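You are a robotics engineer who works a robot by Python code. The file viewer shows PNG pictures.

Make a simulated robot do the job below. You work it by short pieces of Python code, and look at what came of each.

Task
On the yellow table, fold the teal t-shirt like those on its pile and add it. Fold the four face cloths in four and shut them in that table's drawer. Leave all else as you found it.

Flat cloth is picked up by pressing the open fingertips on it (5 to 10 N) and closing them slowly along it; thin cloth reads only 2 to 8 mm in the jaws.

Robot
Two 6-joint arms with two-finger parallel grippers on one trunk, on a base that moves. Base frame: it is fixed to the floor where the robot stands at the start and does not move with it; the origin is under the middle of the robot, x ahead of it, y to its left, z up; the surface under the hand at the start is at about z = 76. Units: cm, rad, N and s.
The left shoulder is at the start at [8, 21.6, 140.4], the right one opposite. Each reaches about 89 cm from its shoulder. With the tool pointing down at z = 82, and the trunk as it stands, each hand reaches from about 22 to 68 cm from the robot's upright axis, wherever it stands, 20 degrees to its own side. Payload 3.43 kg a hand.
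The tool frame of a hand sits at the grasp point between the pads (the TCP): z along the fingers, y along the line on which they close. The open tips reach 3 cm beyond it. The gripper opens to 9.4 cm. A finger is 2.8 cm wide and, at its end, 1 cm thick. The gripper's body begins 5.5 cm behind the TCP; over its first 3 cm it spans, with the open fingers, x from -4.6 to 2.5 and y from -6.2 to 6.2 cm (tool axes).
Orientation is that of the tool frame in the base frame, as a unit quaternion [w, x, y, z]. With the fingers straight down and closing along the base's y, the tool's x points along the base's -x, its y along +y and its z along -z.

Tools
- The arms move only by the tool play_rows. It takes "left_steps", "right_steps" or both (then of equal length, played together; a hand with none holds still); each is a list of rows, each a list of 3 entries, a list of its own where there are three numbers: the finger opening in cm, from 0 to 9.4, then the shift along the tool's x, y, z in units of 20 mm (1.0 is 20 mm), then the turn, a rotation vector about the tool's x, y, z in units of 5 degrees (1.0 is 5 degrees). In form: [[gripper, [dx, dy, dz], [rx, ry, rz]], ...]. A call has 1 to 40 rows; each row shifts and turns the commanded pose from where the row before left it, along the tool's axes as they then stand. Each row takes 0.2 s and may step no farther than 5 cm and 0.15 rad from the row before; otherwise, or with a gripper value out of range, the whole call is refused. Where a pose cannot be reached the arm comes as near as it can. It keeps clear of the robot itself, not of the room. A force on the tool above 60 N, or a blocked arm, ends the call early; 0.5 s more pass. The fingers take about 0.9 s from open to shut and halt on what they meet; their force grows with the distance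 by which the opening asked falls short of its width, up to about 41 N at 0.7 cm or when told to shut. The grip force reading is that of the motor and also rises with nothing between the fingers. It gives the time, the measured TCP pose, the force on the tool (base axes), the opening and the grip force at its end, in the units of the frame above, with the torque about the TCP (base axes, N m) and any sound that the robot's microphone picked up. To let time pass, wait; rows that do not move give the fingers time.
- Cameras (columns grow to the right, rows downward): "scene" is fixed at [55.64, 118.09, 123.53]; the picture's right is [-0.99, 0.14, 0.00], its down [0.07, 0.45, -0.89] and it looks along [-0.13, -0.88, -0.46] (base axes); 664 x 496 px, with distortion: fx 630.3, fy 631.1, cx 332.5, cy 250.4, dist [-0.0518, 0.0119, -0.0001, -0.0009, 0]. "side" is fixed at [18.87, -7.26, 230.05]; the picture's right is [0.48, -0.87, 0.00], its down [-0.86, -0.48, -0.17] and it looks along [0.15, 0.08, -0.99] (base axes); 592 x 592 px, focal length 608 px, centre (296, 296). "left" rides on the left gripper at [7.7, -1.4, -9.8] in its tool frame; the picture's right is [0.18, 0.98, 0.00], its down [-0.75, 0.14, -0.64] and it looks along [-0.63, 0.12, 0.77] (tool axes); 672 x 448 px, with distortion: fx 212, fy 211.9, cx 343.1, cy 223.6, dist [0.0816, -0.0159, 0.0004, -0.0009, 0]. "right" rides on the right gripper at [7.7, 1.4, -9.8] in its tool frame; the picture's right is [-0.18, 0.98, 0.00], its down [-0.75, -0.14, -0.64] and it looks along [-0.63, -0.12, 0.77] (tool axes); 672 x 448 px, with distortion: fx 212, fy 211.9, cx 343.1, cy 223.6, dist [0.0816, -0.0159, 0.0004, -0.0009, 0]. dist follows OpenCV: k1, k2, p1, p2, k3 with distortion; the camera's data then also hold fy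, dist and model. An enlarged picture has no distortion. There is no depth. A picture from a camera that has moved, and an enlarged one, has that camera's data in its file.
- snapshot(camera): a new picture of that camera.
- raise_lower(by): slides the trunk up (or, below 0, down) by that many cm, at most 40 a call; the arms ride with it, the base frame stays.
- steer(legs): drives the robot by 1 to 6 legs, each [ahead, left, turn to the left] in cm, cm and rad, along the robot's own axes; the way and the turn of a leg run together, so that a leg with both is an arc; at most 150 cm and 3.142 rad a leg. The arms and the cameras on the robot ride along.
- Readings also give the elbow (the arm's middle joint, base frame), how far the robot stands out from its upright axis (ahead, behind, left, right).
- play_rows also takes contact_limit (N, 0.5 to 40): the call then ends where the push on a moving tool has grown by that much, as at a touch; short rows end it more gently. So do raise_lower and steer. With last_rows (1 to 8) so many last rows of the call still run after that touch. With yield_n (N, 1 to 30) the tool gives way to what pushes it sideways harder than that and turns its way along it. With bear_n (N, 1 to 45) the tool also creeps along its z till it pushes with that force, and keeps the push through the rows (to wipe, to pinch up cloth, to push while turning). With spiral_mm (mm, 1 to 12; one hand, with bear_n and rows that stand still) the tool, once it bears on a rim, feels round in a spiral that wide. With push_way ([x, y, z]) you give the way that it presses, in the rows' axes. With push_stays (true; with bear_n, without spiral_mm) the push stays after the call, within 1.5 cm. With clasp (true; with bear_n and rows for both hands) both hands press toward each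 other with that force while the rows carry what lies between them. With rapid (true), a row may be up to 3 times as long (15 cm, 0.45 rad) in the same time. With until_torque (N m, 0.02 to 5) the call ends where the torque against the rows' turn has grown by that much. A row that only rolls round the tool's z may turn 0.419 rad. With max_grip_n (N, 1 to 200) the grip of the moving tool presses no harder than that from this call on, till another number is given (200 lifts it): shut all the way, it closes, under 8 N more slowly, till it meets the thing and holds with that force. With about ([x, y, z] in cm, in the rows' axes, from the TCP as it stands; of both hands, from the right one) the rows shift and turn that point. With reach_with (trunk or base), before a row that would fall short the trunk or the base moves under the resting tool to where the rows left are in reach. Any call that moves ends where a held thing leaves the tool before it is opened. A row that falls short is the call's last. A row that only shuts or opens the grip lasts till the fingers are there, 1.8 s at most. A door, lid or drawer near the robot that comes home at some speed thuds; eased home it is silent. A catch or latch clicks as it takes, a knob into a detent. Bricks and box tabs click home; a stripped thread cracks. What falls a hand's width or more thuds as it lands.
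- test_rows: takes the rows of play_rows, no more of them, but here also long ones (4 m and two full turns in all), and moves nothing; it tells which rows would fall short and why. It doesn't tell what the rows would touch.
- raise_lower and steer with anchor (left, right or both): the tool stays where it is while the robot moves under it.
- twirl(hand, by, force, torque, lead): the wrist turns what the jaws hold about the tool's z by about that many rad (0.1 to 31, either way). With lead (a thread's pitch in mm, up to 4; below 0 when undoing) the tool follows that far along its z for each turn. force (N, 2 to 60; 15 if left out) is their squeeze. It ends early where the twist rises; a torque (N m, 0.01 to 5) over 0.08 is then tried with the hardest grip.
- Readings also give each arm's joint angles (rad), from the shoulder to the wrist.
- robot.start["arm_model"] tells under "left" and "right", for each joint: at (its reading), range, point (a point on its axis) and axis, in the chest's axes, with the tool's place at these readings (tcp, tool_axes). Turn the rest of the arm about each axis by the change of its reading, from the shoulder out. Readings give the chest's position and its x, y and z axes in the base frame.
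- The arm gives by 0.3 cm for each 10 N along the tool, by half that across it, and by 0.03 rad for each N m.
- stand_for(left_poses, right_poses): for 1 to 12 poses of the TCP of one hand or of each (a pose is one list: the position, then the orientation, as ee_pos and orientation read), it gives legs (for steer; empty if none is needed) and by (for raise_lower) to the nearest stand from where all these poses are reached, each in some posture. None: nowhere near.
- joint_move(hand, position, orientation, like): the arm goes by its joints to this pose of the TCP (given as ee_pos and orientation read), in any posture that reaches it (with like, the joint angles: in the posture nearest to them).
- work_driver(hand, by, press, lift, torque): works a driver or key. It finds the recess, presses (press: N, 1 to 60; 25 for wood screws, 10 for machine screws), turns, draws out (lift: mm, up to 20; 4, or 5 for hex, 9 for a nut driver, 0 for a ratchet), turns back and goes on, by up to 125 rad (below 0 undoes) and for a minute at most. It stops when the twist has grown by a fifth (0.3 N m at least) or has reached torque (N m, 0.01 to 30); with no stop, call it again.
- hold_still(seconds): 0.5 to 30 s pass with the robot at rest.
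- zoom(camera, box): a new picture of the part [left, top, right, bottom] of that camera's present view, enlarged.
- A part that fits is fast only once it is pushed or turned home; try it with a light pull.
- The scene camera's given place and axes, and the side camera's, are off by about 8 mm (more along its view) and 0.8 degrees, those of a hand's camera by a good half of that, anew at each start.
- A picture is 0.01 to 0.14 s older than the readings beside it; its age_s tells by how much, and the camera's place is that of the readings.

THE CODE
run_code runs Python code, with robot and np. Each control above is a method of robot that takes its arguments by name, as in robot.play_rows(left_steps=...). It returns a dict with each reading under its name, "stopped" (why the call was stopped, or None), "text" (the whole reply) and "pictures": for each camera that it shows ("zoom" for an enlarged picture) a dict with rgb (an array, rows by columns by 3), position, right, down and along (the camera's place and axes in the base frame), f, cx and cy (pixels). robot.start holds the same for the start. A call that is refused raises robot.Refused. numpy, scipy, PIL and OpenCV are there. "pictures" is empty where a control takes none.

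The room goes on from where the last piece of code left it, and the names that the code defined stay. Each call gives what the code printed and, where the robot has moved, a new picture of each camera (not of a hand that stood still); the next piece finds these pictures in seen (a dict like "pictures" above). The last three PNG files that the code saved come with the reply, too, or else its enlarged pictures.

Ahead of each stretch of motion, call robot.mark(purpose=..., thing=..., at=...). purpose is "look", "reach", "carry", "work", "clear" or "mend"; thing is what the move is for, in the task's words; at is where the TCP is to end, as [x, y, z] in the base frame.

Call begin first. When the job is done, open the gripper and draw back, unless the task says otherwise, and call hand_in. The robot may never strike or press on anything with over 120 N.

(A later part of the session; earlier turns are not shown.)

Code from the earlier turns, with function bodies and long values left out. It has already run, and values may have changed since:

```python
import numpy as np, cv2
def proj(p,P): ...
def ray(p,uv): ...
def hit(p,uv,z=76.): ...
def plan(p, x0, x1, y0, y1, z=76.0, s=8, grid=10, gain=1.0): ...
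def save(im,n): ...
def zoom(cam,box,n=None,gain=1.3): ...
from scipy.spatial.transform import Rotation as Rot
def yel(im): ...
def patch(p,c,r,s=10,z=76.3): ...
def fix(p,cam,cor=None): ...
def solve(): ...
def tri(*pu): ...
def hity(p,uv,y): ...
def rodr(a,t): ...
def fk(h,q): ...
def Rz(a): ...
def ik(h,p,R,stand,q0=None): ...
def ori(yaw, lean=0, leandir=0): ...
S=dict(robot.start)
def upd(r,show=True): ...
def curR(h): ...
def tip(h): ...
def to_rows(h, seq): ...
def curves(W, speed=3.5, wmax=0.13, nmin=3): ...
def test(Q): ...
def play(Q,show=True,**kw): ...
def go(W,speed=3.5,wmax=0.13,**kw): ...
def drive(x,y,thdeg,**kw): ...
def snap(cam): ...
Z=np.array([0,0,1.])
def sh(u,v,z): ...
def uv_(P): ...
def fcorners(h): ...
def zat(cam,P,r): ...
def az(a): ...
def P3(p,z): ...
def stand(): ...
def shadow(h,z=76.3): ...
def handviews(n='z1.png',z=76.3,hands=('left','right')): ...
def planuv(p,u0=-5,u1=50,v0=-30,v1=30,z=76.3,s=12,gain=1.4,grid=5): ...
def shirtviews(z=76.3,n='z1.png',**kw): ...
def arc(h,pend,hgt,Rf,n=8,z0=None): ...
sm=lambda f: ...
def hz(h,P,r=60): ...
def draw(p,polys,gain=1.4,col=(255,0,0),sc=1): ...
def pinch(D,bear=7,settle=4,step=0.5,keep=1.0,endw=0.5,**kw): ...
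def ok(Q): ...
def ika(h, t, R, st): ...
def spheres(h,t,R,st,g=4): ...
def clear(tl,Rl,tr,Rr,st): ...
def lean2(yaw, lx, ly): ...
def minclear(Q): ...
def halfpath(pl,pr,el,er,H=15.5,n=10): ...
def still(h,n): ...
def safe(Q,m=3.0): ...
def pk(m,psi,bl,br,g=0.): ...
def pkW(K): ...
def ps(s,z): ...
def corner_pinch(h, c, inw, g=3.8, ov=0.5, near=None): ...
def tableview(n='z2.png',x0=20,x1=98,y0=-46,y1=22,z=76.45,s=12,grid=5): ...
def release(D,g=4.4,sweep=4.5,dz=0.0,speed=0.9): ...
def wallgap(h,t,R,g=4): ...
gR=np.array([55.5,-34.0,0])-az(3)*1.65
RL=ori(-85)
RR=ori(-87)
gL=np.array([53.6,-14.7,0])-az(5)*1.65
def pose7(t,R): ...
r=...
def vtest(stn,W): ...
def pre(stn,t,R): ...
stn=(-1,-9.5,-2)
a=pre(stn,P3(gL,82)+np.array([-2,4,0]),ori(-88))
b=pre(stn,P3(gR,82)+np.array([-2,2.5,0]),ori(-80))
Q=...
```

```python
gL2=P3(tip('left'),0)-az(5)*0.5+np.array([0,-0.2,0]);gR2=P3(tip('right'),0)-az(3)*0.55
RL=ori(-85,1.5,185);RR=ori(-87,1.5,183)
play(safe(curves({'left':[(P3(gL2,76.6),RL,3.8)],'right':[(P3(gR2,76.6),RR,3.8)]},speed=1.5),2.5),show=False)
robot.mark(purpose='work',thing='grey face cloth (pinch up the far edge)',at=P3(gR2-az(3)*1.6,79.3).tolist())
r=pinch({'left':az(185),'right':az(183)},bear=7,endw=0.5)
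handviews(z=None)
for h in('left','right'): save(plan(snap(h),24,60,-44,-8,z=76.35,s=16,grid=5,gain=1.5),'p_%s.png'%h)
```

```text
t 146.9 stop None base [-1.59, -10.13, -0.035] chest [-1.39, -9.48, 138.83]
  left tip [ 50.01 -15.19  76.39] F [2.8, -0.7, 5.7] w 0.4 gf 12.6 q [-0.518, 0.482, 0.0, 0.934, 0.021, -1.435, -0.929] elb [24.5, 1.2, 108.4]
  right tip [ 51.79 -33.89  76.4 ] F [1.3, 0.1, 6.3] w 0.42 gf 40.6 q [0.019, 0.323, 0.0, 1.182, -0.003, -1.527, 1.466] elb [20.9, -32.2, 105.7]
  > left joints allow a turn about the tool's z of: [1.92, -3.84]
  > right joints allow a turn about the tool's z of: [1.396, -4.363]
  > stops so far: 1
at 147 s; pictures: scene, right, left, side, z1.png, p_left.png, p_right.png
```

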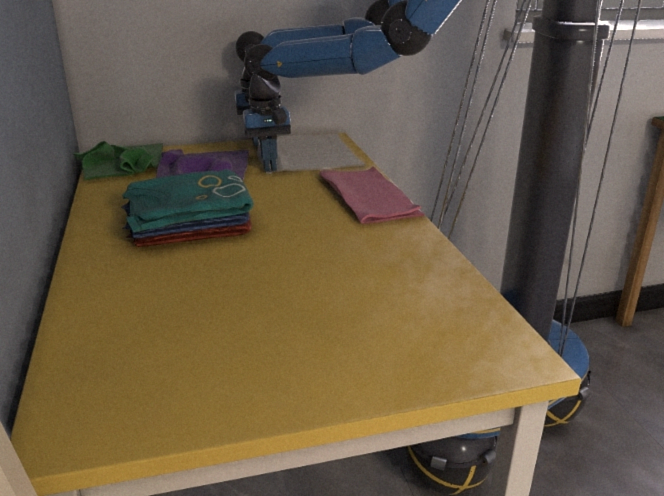

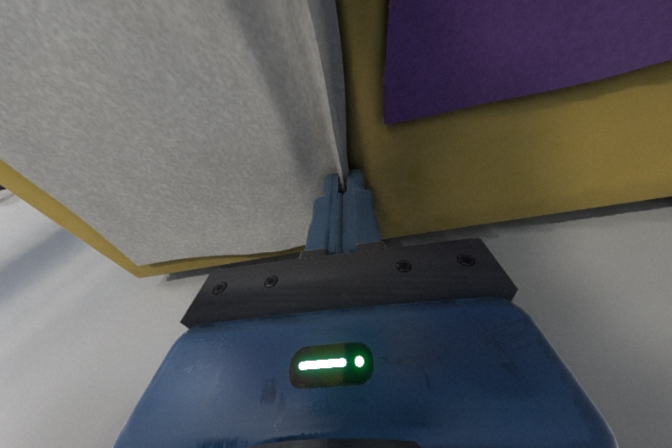

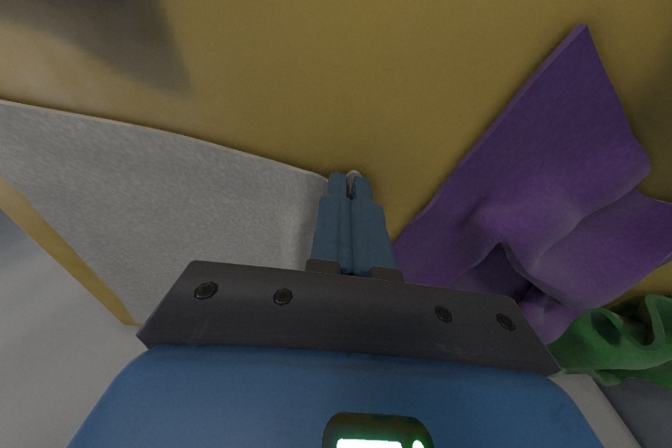

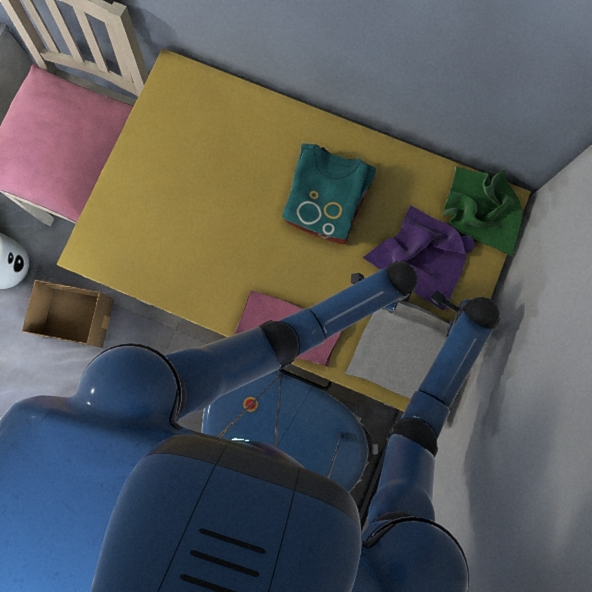

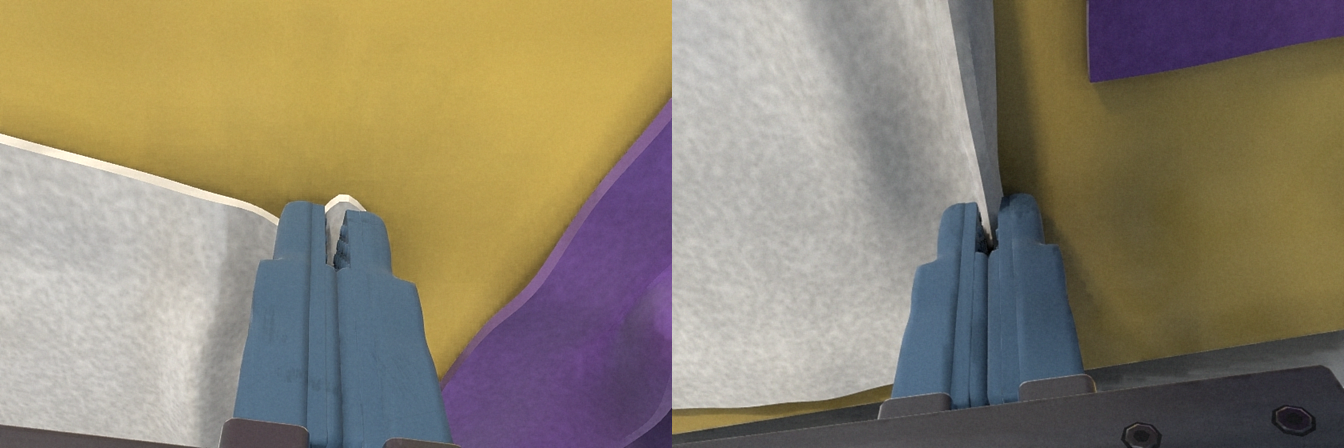

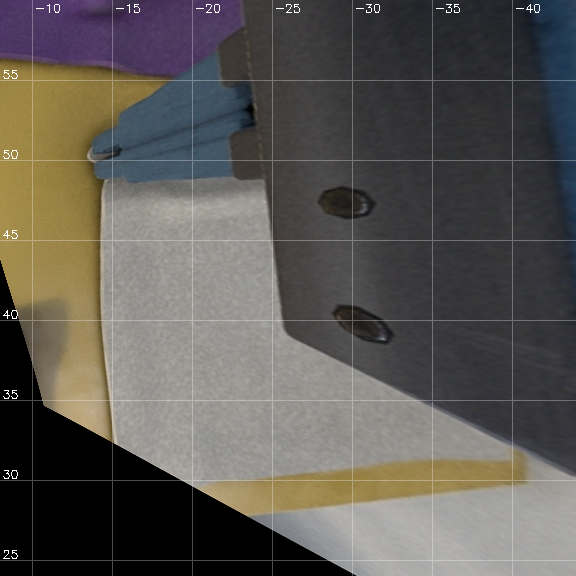

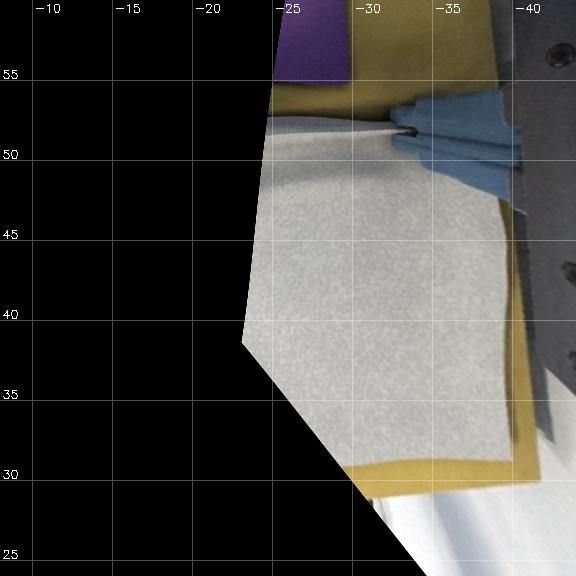

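```python
eL=np.array([33.6,-16.9,77.5]);eR=np.array([35.4,-35.6,77.5])
Q=curves({'left':arc('left',eL,7.5,lambda f:ori(-85,3*np.sin(np.pi*f),0)),'right':arc('right',eR,7.5,lambda f:ori(-86,3*np.sin(np.pi*f),0))},speed=2.2)
print(minclear(Q),np.round([wallgap('right',a,b) for a,b,c in Q['right']],1));safe(Q,2.2)
robot.mark(purpose='work',thing='grey face cloth (first fold)',at=(eR+3*Z).tolist())
play(Q);handviews(z=None)
save(np.hstack([plan(snap(h),24,50,-44,-8,z=76.5,s=16,grid=5,gain=1.5) for h in('left','right')]),'z2.png')
save(draw(zat('scene',[36,-22,78],45),[],gain=1.6),'z3.png')
```

```text
[2.7 2.6 2.6 2.5 2.5 2.5 2.5 2.5 2.5 2.6 2.6 2.6 2.6 2.6] [2.3 2.3 2.3 2.4 2.4 2.4 2.4 2.4 2.4 2.4 2.4 2.4 2.4 2.4]
t 150.1 stop None base [-1.59, -10.13, -0.035] chest [-1.42, -9.45, 138.86]
  left tip [ 33.44 -16.86  77.57] F [-0.1, -3.6, 7.3] w 0.4 gf 12.2 q [-0.798, 0.084, 0.0, 1.539, -0.002, -1.62, -0.653] elb [11.9, 6.8, 103.1]
  right tip [ 35.27 -35.59  77.61] F [2.6, 2.4, 7.1] w 0.42 gf 41.0 q [0.108, -0.162, 0.0, 1.805, -0.002, -1.644, 1.365] elb [3.7, -31.0, 102.5]
  > left joints allow a turn about the tool's z of: [2.269, -3.665]
  > right joints allow a turn about the tool's z of: [1.571, -4.363]
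  > stops so far: 1
at 150 s; pictures: scene, right, left, side, z1.png, z2.png, z3.png
```

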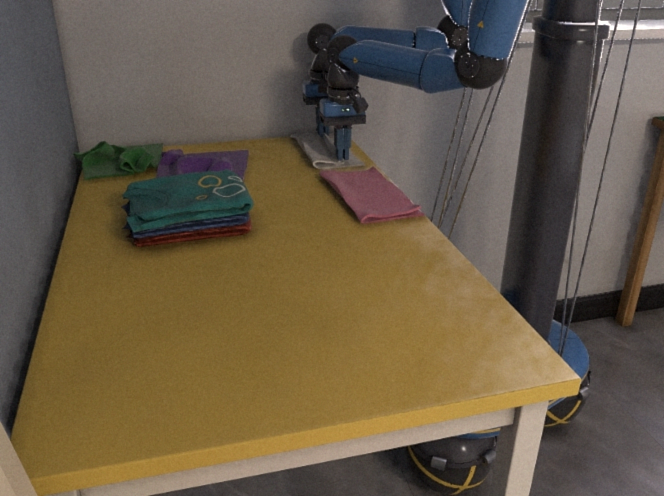

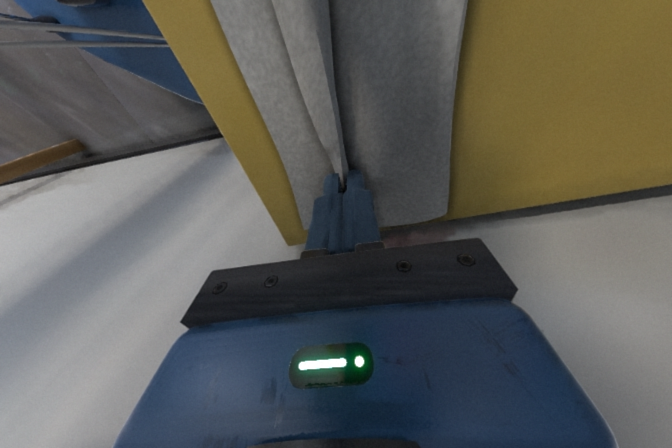

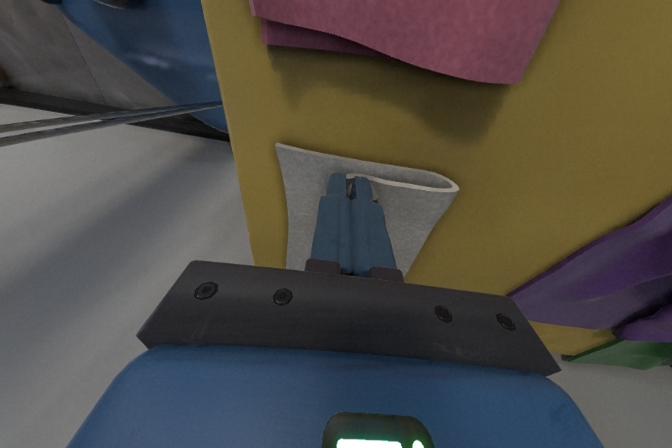

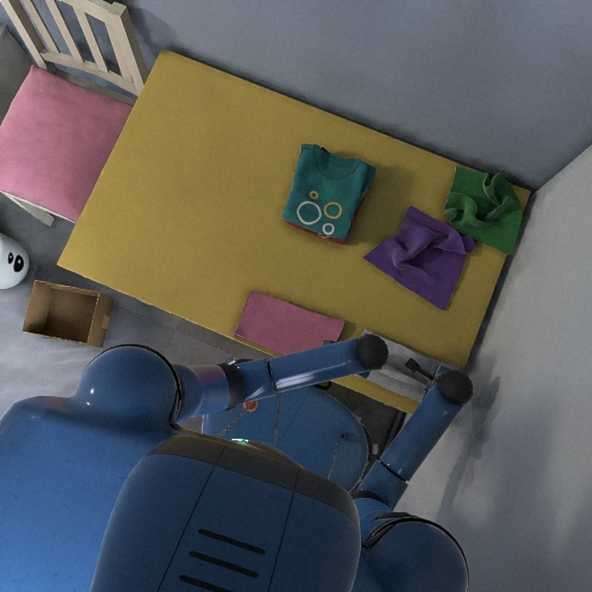

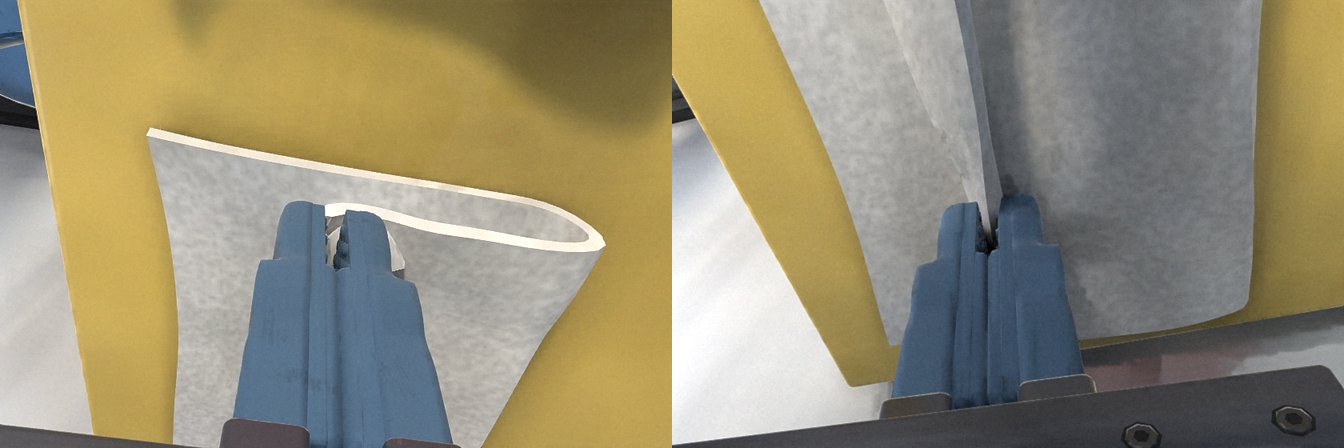

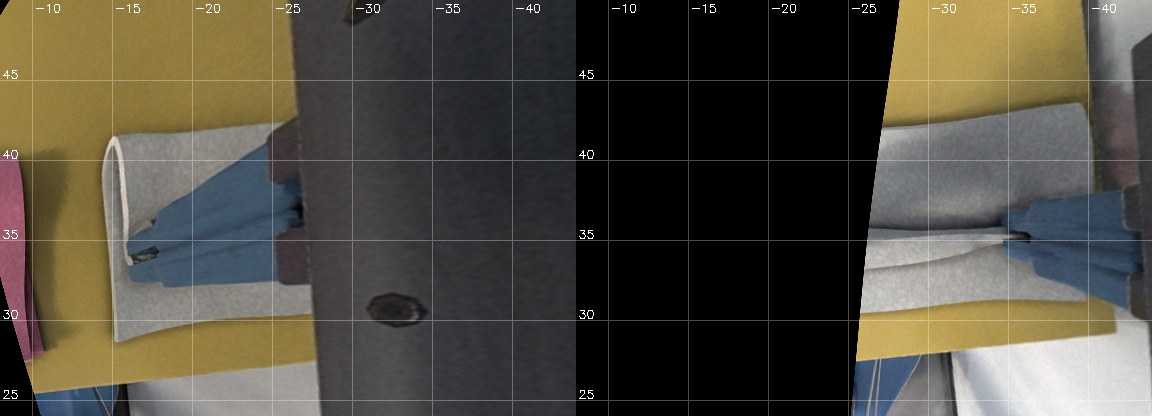

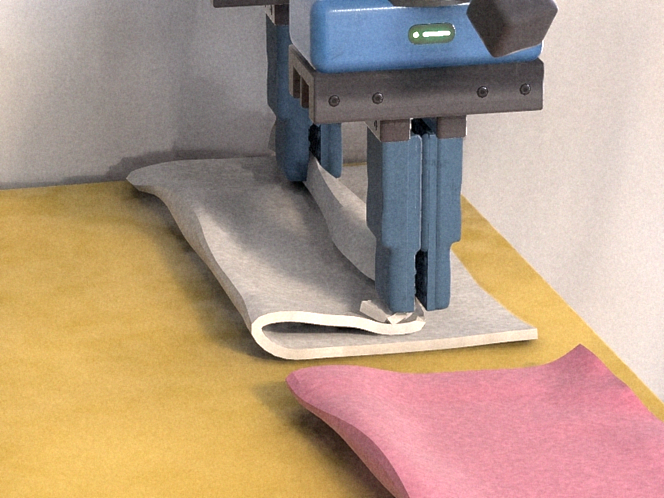

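```python
robot.mark(purpose='clear',thing='grey face cloth',at=(tip('right')+np.array([-2,0,8])).tolist())
W={h:[(tip(h)+Z*0.7+az(185)*0.3,curR(h),1.5),(tip(h)+Z*1.5+az(185)*1.9,curR(h),4.6),(tip(h)+Z*5+az(185)*2.3,curR(h),4.6)] for h in('left','right')}
play(safe(curves(W,speed=0.9),2.2))
save(np.hstack([plan(snap(h),24,50,-44,-8,z=76.7,s=16,grid=5,gain=1.5) for h in('left','right')]),'z2.png')
save(draw(zat('scene',[36,-22,78],45),[],gain=1.6),'z3.png')
c=zat('side',[72,-22,78],80);save(plan(c,50,98,-42,2,z=77,s=20,grid=5,gain=1.7),'z1.png')
```

```text
t 152.3 stop None base [-1.59, -10.13, -0.035] chest [-1.31, -9.52, 138.83]
  left tip [ 31.12 -16.94  82.18] F [-1.5, -0.1, -1.7] w 4.6 gf 0.1 q [-0.846, 0.051, 0.0, 1.726, 0.0, -1.784, -0.604] elb [10.9, 7.5, 102.8]
  right tip [ 32.97 -35.92  82.29] F [0.9, -1.1, 0.8] w 4.6 gf 0.0 q [0.133, -0.223, 0.0, 2.007, 0.0, -1.784, 1.335] elb [1.6, -30.6, 102.7]
  > left joints allow a turn about the tool's z of: [2.269, -3.491]
  > right joints allow a turn about the tool's z of: [1.571, -4.189]
  > stops so far: 1
at 152 s; pictures: scene, right, left, side, z2.png, z3.png, z1.png
```

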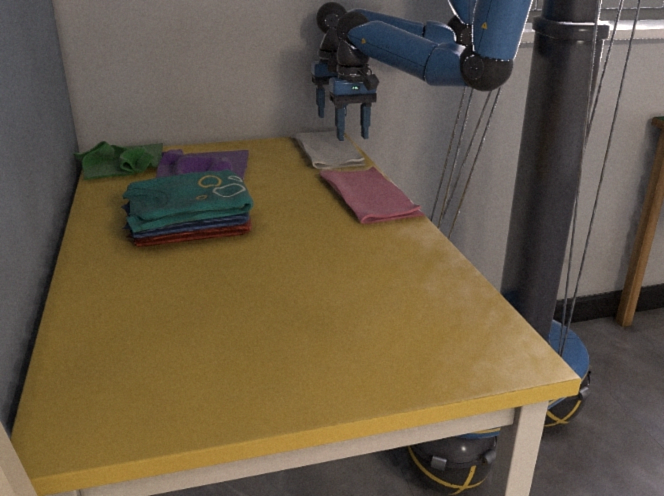

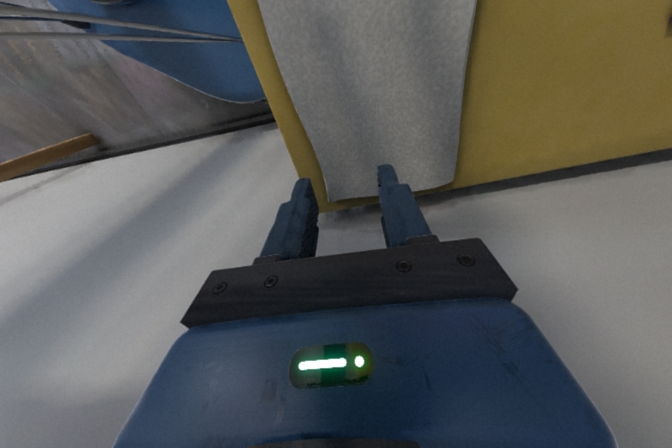

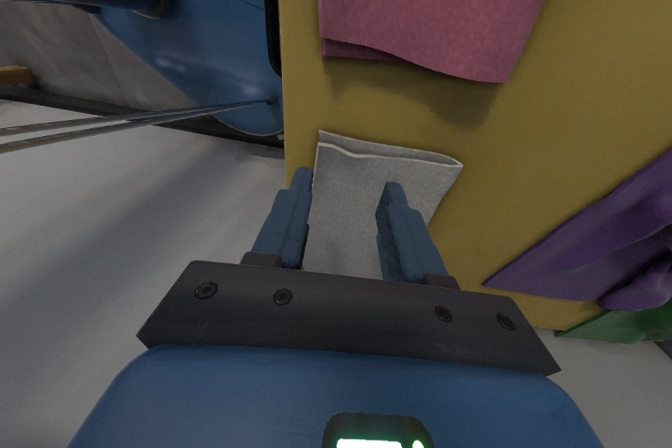

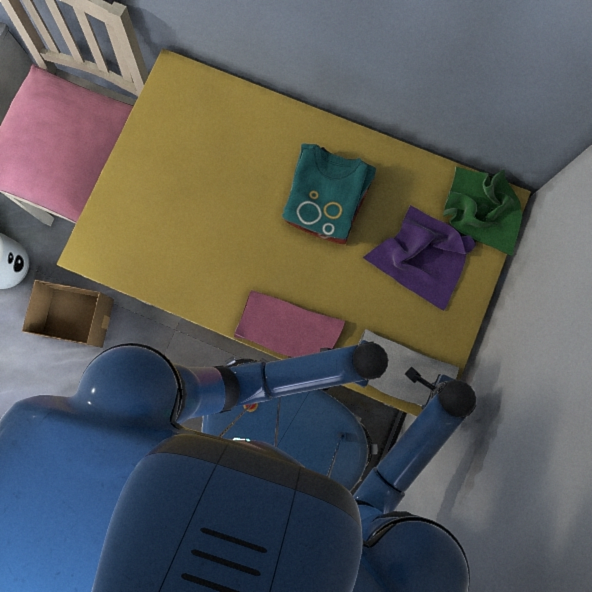

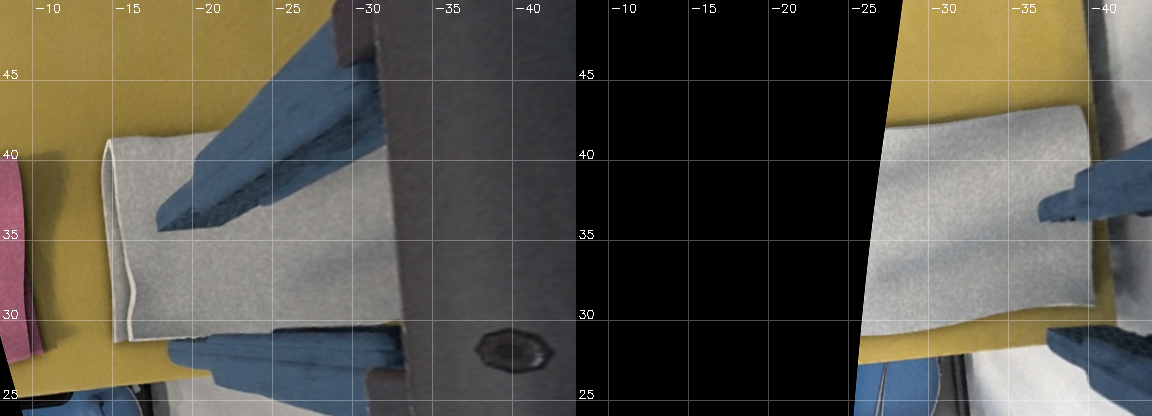

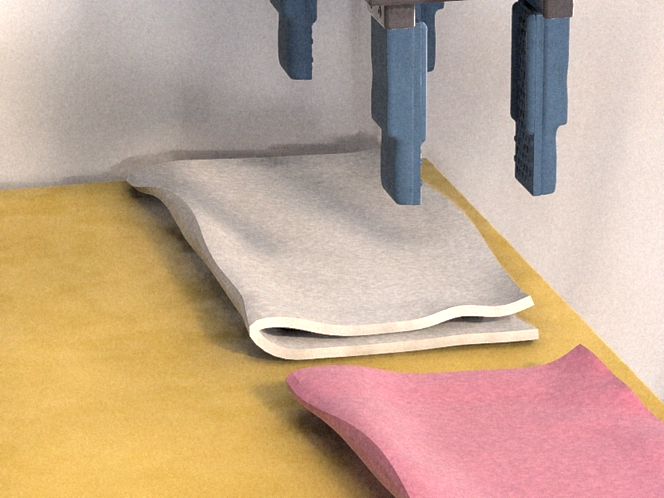

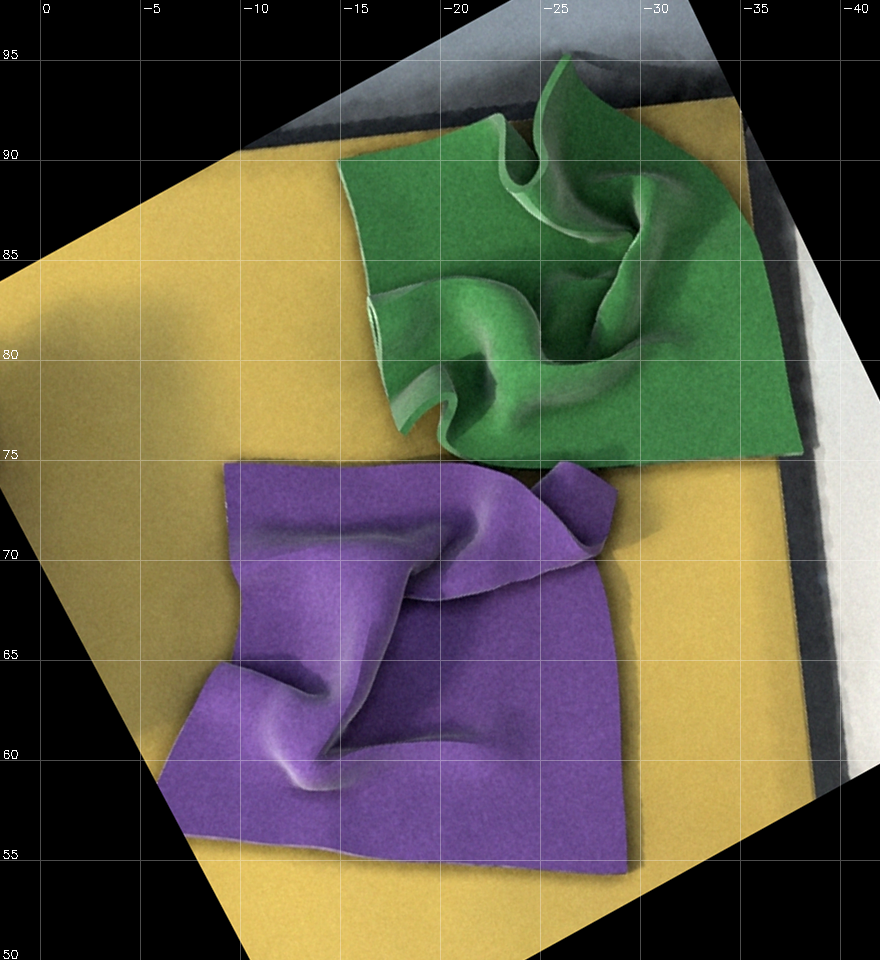

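```python
gL,yL=corner_pinch('left',(56.6,-5.1),302,near=-140,ov=0.6);gR,yR=corner_pinch('right',(54.5,-29.4),42,near=-50,ov=0.6)
print(gL,yL,gR,yR)
robot.mark(purpose='reach',thing='purple face cloth (near corners)',at=P3(gR,81.5).tolist())
Q=curves({'left':[(P3(gL,82.5)+np.array([-5,-1,0]),ori(-135),3.8),(P3(gL,78.6),ori(yL),3.8)],'right':[(P3(gR,82.5)+np.array([-5,-1.5,0]),ori(-56),3.8),(P3(gR,78.6),ori(yR),3.8)]},speed=3.5)
print(minclear(Q));play(safe(Q,2.4));handviews(z=76.45)
```

```text
[57.92479816 -7.22012024  0.        ] -148 [ 56.35786206 -27.72717348   0.        ] -48
[2.9 3.2 3.7 4.2 4.8 5.3 5.9 6.4 6.8 7.  7.1]
t 155.1 stop None base [-1.6, -10.13, -0.035] chest [-1.36, -9.51, 138.83]
  left tip [57.91 -7.29 78.68] F [-1.1, 0.2, 0.2] w 3.81 gf 0.1 q [-0.326, 0.585, 0.0, 0.834, -0.002, -1.415, -2.224] elb [29.0, 3.6, 110.7]
  right tip [ 56.36 -27.68  78.55] F [0.4, -1.3, 2.0] w 3.81 gf 0.1 q [-0.108, 0.45, 0.0, 1.054, -0.002, -1.503, 0.911] elb [25.0, -29.9, 107.8]
  > left joints allow a turn about the tool's z of: [0.698, -5.236]
  > right joints allow a turn about the tool's z of: [2.094, -3.84]
  > stops so far: 1
at 155 s; pictures: scene, right, left, side, z1.png
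```

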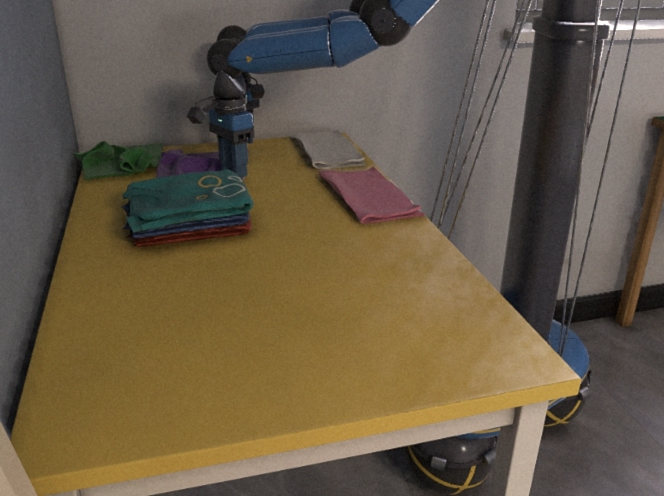

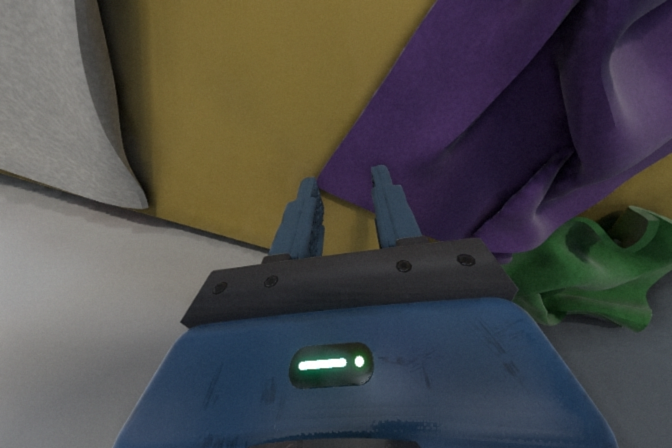

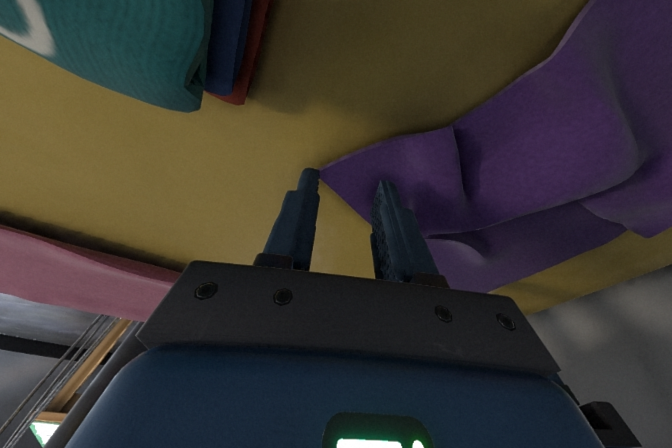

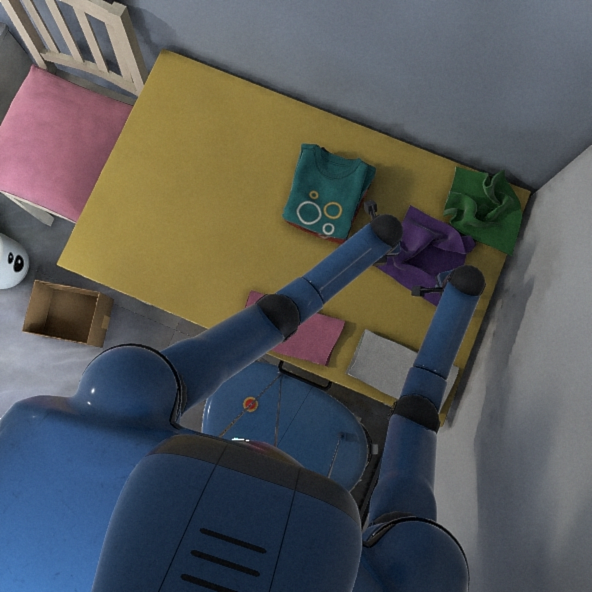

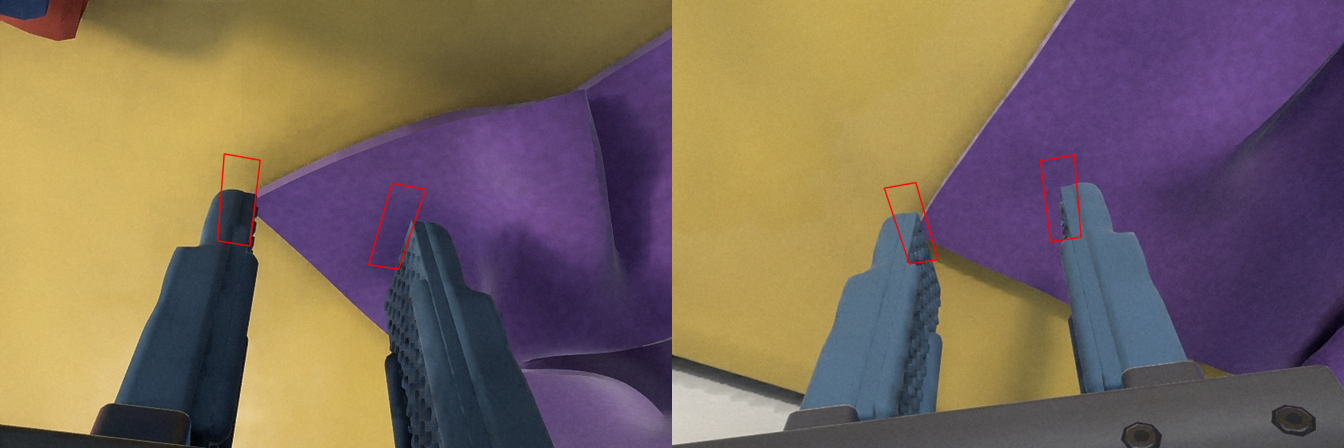

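```python
gL=gL+az(302)*0.3;gR=gR+az(42)*0.1+az(-48)*0.2
play(safe(curves({'left':[(P3(gL,76.65),ori(yL),3.8)],'right':[(P3(gR,76.65),ori(yR),3.8)]},speed=1.5)),show=False)
robot.mark(purpose='work',thing='purple face cloth (pinch up the near corners)',at=P3(gR+az(42)*1.6,79.3).tolist())
r=pinch({'left':az(302),'right':az(42)},bear=7,endw=0.5)
handviews(z=None);print(np.linalg.norm(tip('left')-tip('right')))
```

```text
t 158.7 stop None base [-1.6, -10.13, -0.035] chest [-1.51, -9.48, 138.83]
  left tip [59.07 -8.82 76.36] F [-3.1, 3.2, 7.5] w 0.4 gf 14.2 q [-0.342, 0.757, 0.0, 0.433, 0.002, -1.19, -2.206] elb [33.0, 1.6, 115.0]
  right tip [ 57.78 -26.81  76.37] F [-1.6, -2.3, 6.7] w 0.42 gf 41.1 q [-0.12, 0.541, 0.0, 0.833, 0.002, -1.375, 0.929] elb [27.6, -29.5, 109.7]
  > left joints allow a turn about the tool's z of: [0.698, -5.061]
  > right joints allow a turn about the tool's z of: [2.094, -3.84]
  > stops so far: 1
18.037760734312727
at 159 s; pictures: scene, right, left, side, z1.png
```

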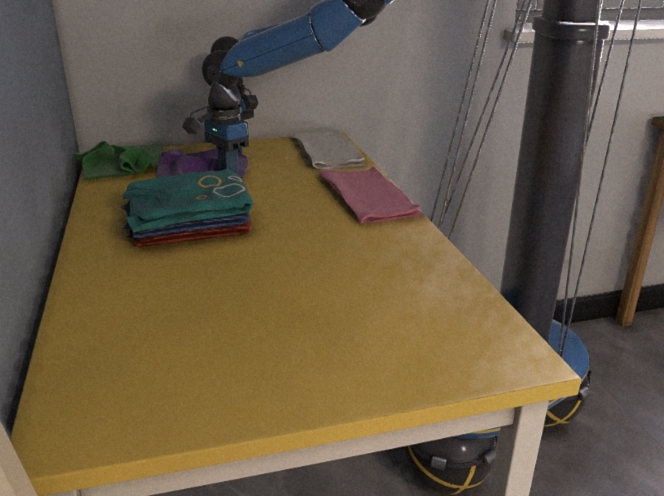

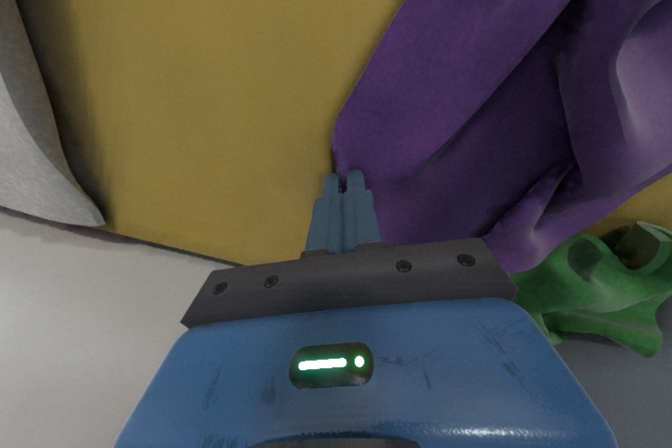

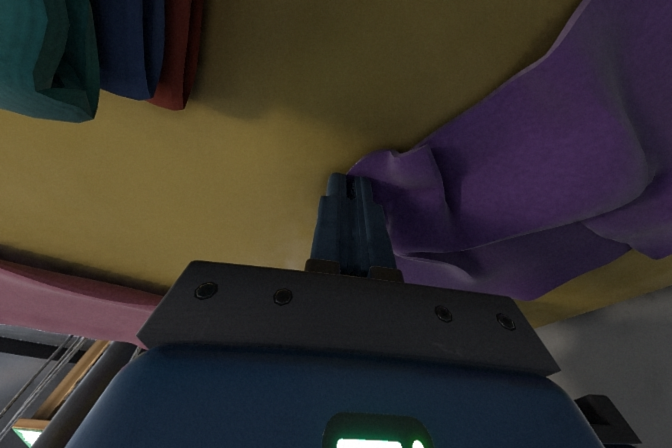

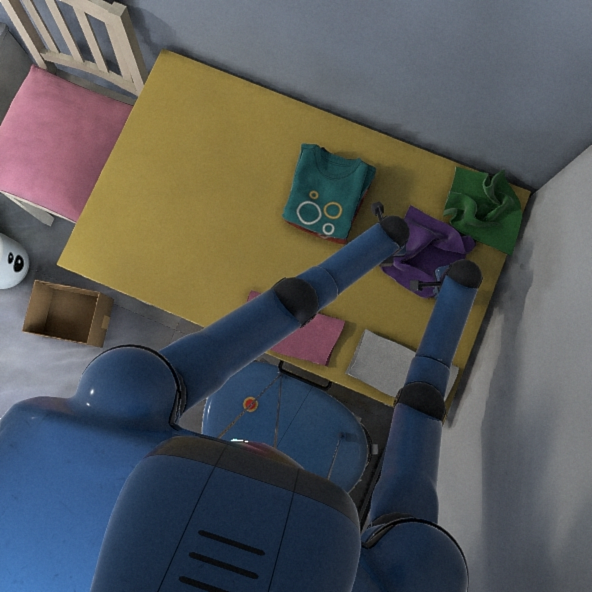

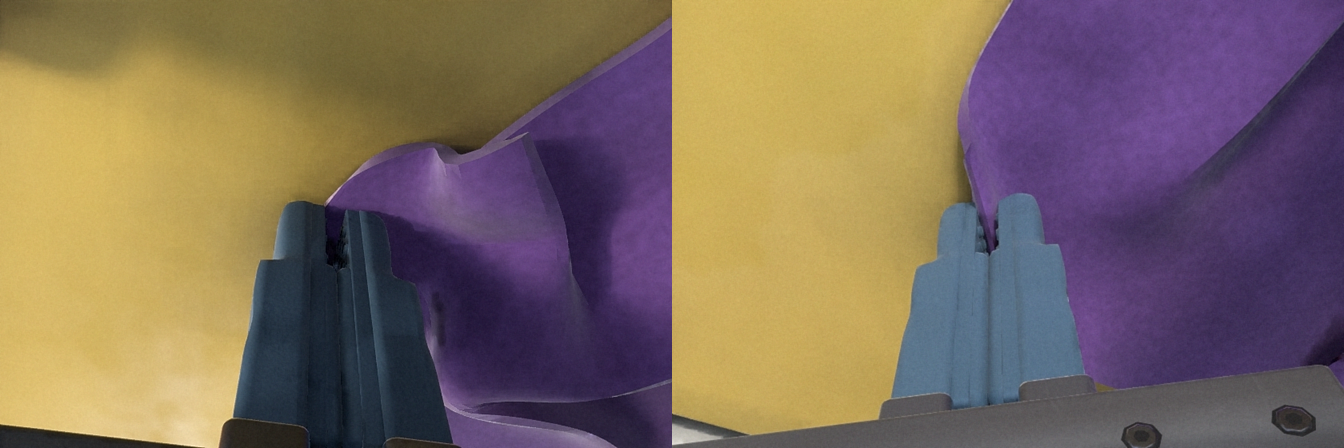

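```python
def two(m,psi,half,yl,yr,lean=0,g=0.):
    m=np.array(m,float);return (m+az(psi)*half,ori(yl,lean,psi-90),g),(m-az(psi)*half,ori(yr,lean,psi-90),g)
def twoW(K):
    x=[two(*k) for k in K];return {'left':[a for a,b in x],'right':[b for a,b in x]}
robot.mark(purpose='work',thing='purple face cloth (lift so that it hangs smooth)',at=[65,-28,103])
Q=curves(twoW([((59,-17.9,82),88,9.1,-144,-46,3),((62,-18.3,91),92,9.25,-136,-42,8),((64.5,-18.8,100),96,9.3,-129,-39,10)]),speed=2.6)
print(minclear(Q));play(safe(Q))
save(draw(zat('scene',[65,-19,88],75),[],gain=1.9),'z3.png')
```

```text
[4.6 4.7 4.7 4.8 4.8 4.9 4.9 4.9 4.9 4.8 4.8 4.8]
t 161.1 stop stopped in row 11 (left hand): the held thing left the tool; the commanded pose is now the measured one base [-1.59, -10.13, -0.035] chest [-1.28, -9.53, 138.83]
  left tip [63.23 -9.52 98.37] F [-0.9, -0.5, -1.6] w 0.04 gf 0.1 q [-0.36, 0.674, 0.0, 1.292, -0.079, -1.817, -1.902] elb [31.0, 2.0, 112.8]
  right tip [ 65.11 -27.96  98.2 ] F [0.0, -1.0, 0.1] w 0.42 gf 40.9 q [-0.087, 0.649, 0.0, 1.33, 0.012, -1.817, 0.74] elb [30.7, -30.0, 112.2]
  > left joints allow a turn about the tool's z of: [1.047, -4.887]
  > right joints allow a turn about the tool's z of: [2.269, -3.665]
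  > stops so far: 1
  > stopped in row 11 (left hand): the held thing left the tool; the commanded pose is now the measured one
at 161 s; pictures: scene, right, left, side, z3.png
```

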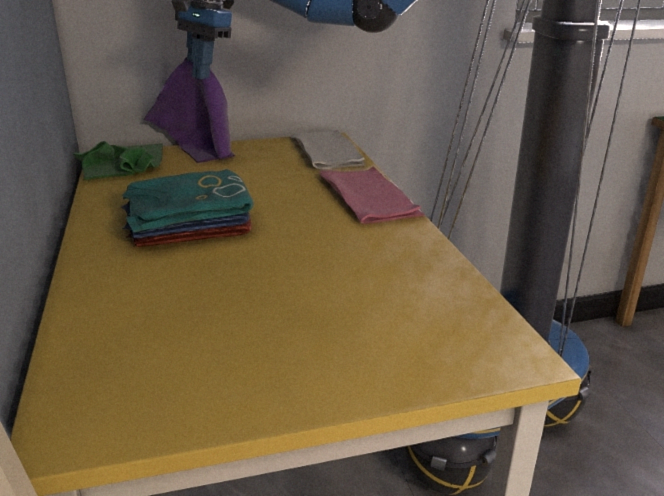

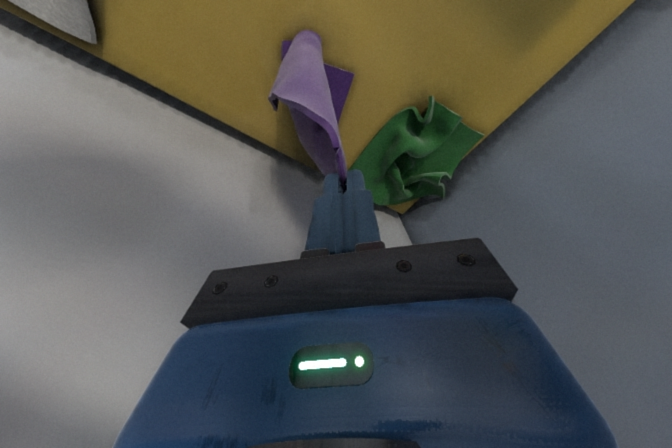

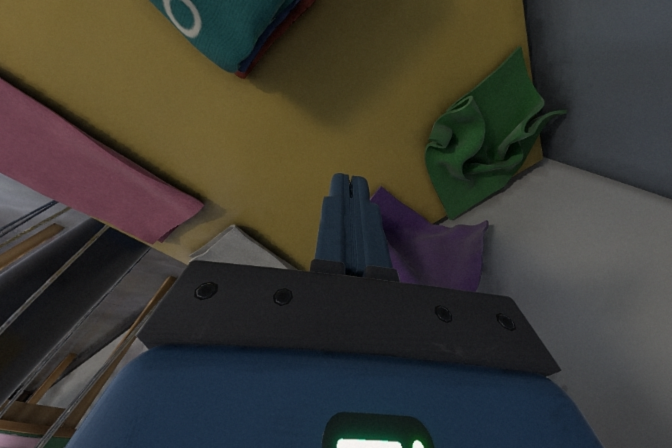

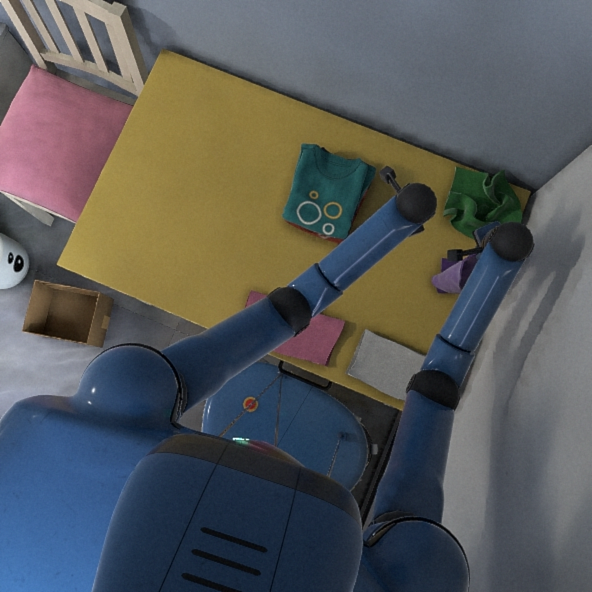

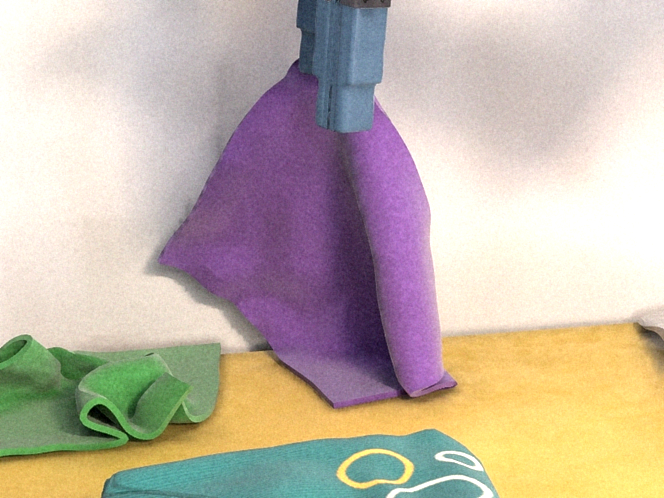

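```python
robot.mark(purpose='mend',thing='purple face cloth (lay it out flat after the slip)',at=[49,-30,81])
Q=curves({'left':[(np.array([57,2,97.]),ori(-120,8,0),2.5),(np.array([50,10,93.]),ori(-120,5,0),3.8)],'right':[(np.array([67,-22,105.]),ori(-48,16,15),0),(np.array([70,-13,107.5]),ori(-55,22,25),0)]},speed=2.0)
print(minclear(Q));play(safe(Q))
save(draw(zat('scene',[68,-13,92],100),[],gain=1.9),'z3.png')
```

```text
[ 5.2  6.2  7.4  8.7  9.6 10.4 11.1 11.9 12.6 13.4 13.9 14.6 15.2 15.7
 15.9]
t 164.6 stop None base [-1.59, -10.13, -0.035] chest [-1.29, -9.51, 138.83]
  left tip [49.97 10.   92.98] F [-0.1, -0.8, 0.3] w 3.78 gf 0.0 q [-0.009, 0.204, 0.0, 1.878, -0.005, -1.993, -2.051] elb [18.4, 11.3, 104.1]
  right tip [ 70.   -12.89 107.55] F [0.5, -2.6, -0.2] w 0.4 gf 41.1 q [-0.291, 0.806, 0.0, 1.297, 0.068, -1.724, 1.234] elb [33.7, -24.1, 116.4]
  > left joints allow a turn about the tool's z of: [0.873, -5.061]
  > right joints allow a turn about the tool's z of: [1.745, -4.189]
  > stops so far: 1
at 165 s; pictures: scene, right, left, side, z3.png
```

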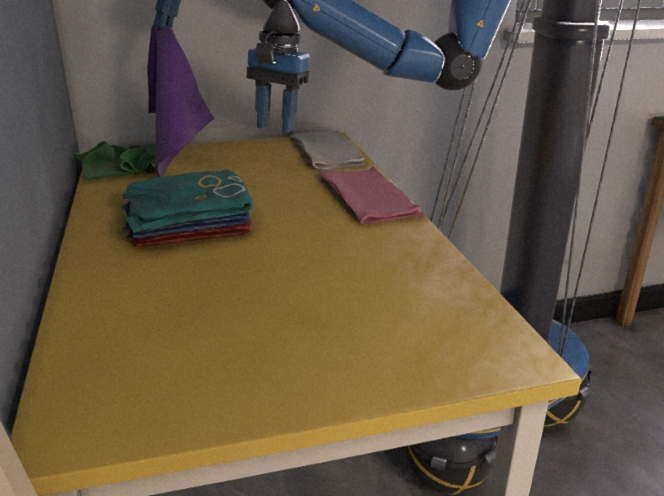

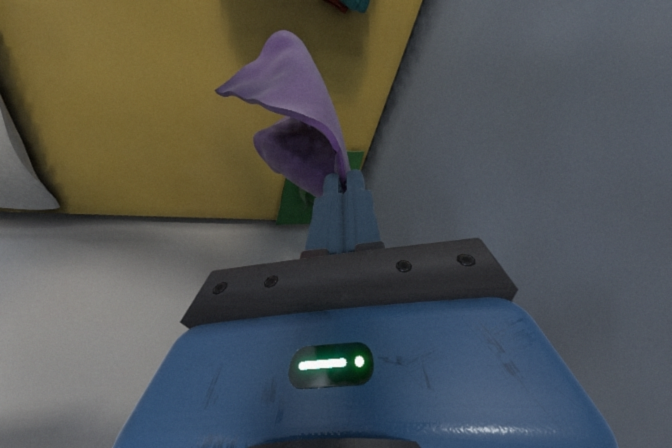

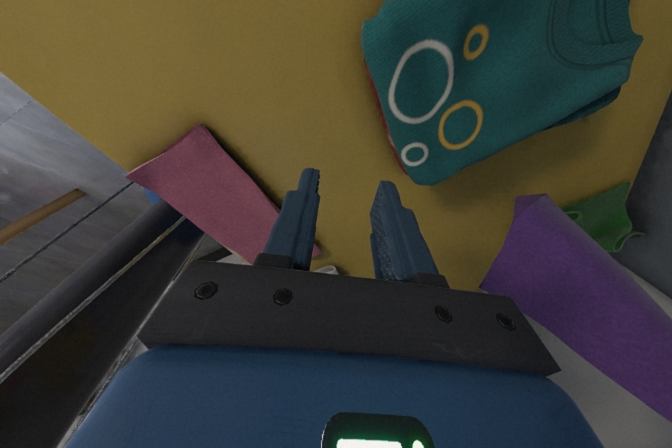

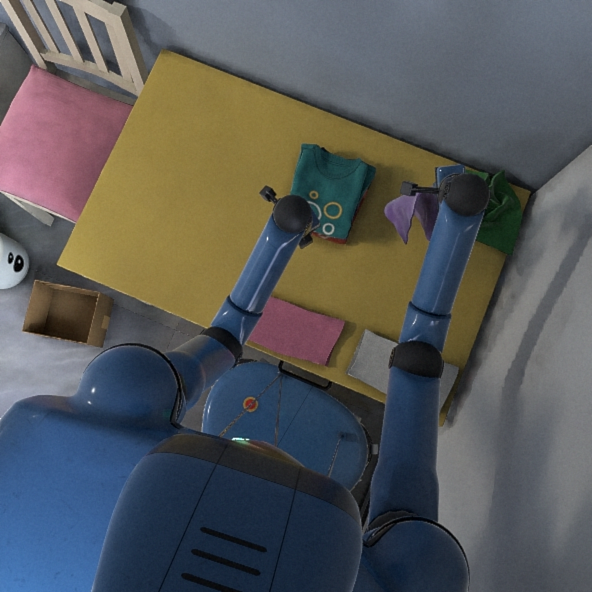

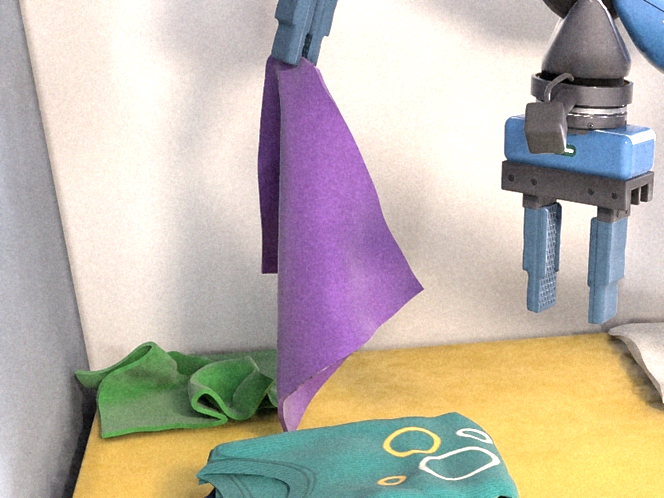

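```python
a=zat('scene',[68,-13,92],100);rr=snap('right');c=zat('side',[65,-9,88],40);l=snap('left')
save(draw(c,[],gain=1.8),'z1.png');r2=hz('right',[64,-8,88],70);save(draw(r2,[],gain=1.8),'z2.png')
print(tri((a,(423,290)),(rr,(216,92)),(l,(480,288))))
for n,pa,pr in[('up',(385,230),(262,105)),('dn',(365,338),(258,60))]:
    o,d=ray(a,pa);print(n,[tri((a,pa),(rr,q)) for q in ([(240,97),(262,105),(285,113)] if n=='up' else [(240,73),(258,58),(270,38)])])
```

```text
(array([ 61.63283506, -12.85005014,  88.97790158]), [0.515310095654386, 0.24602689425069513, 0.3801483923471751])
up [(array([ 63.8222331 , -11.55483414,  94.15448745]), [0.02920488687006122, 0.02920488687008541]), (array([ 64.77408755, -11.45978786,  94.29556885]), [0.9354696918659613, 0.9354696918659406]), (array([ 65.81391235, -11.22563237,  94.67431644]), [2.0313643305508204, 2.031364330550781])]
dn [(array([ 65.16302852, -10.3114114 ,  85.3860005 ]), [1.1330471007180893, 1.1330471007181167]), (array([65.85303735, -8.07614243, 86.06702452]), [0.2653507885034553, 0.2653507885034634]), (array([66.15657881, -5.82950235, 86.78924995]), [0.2214657115929806, 0.22146571159292247])]
at 167 s; pictures: z1.png, z2.png
```

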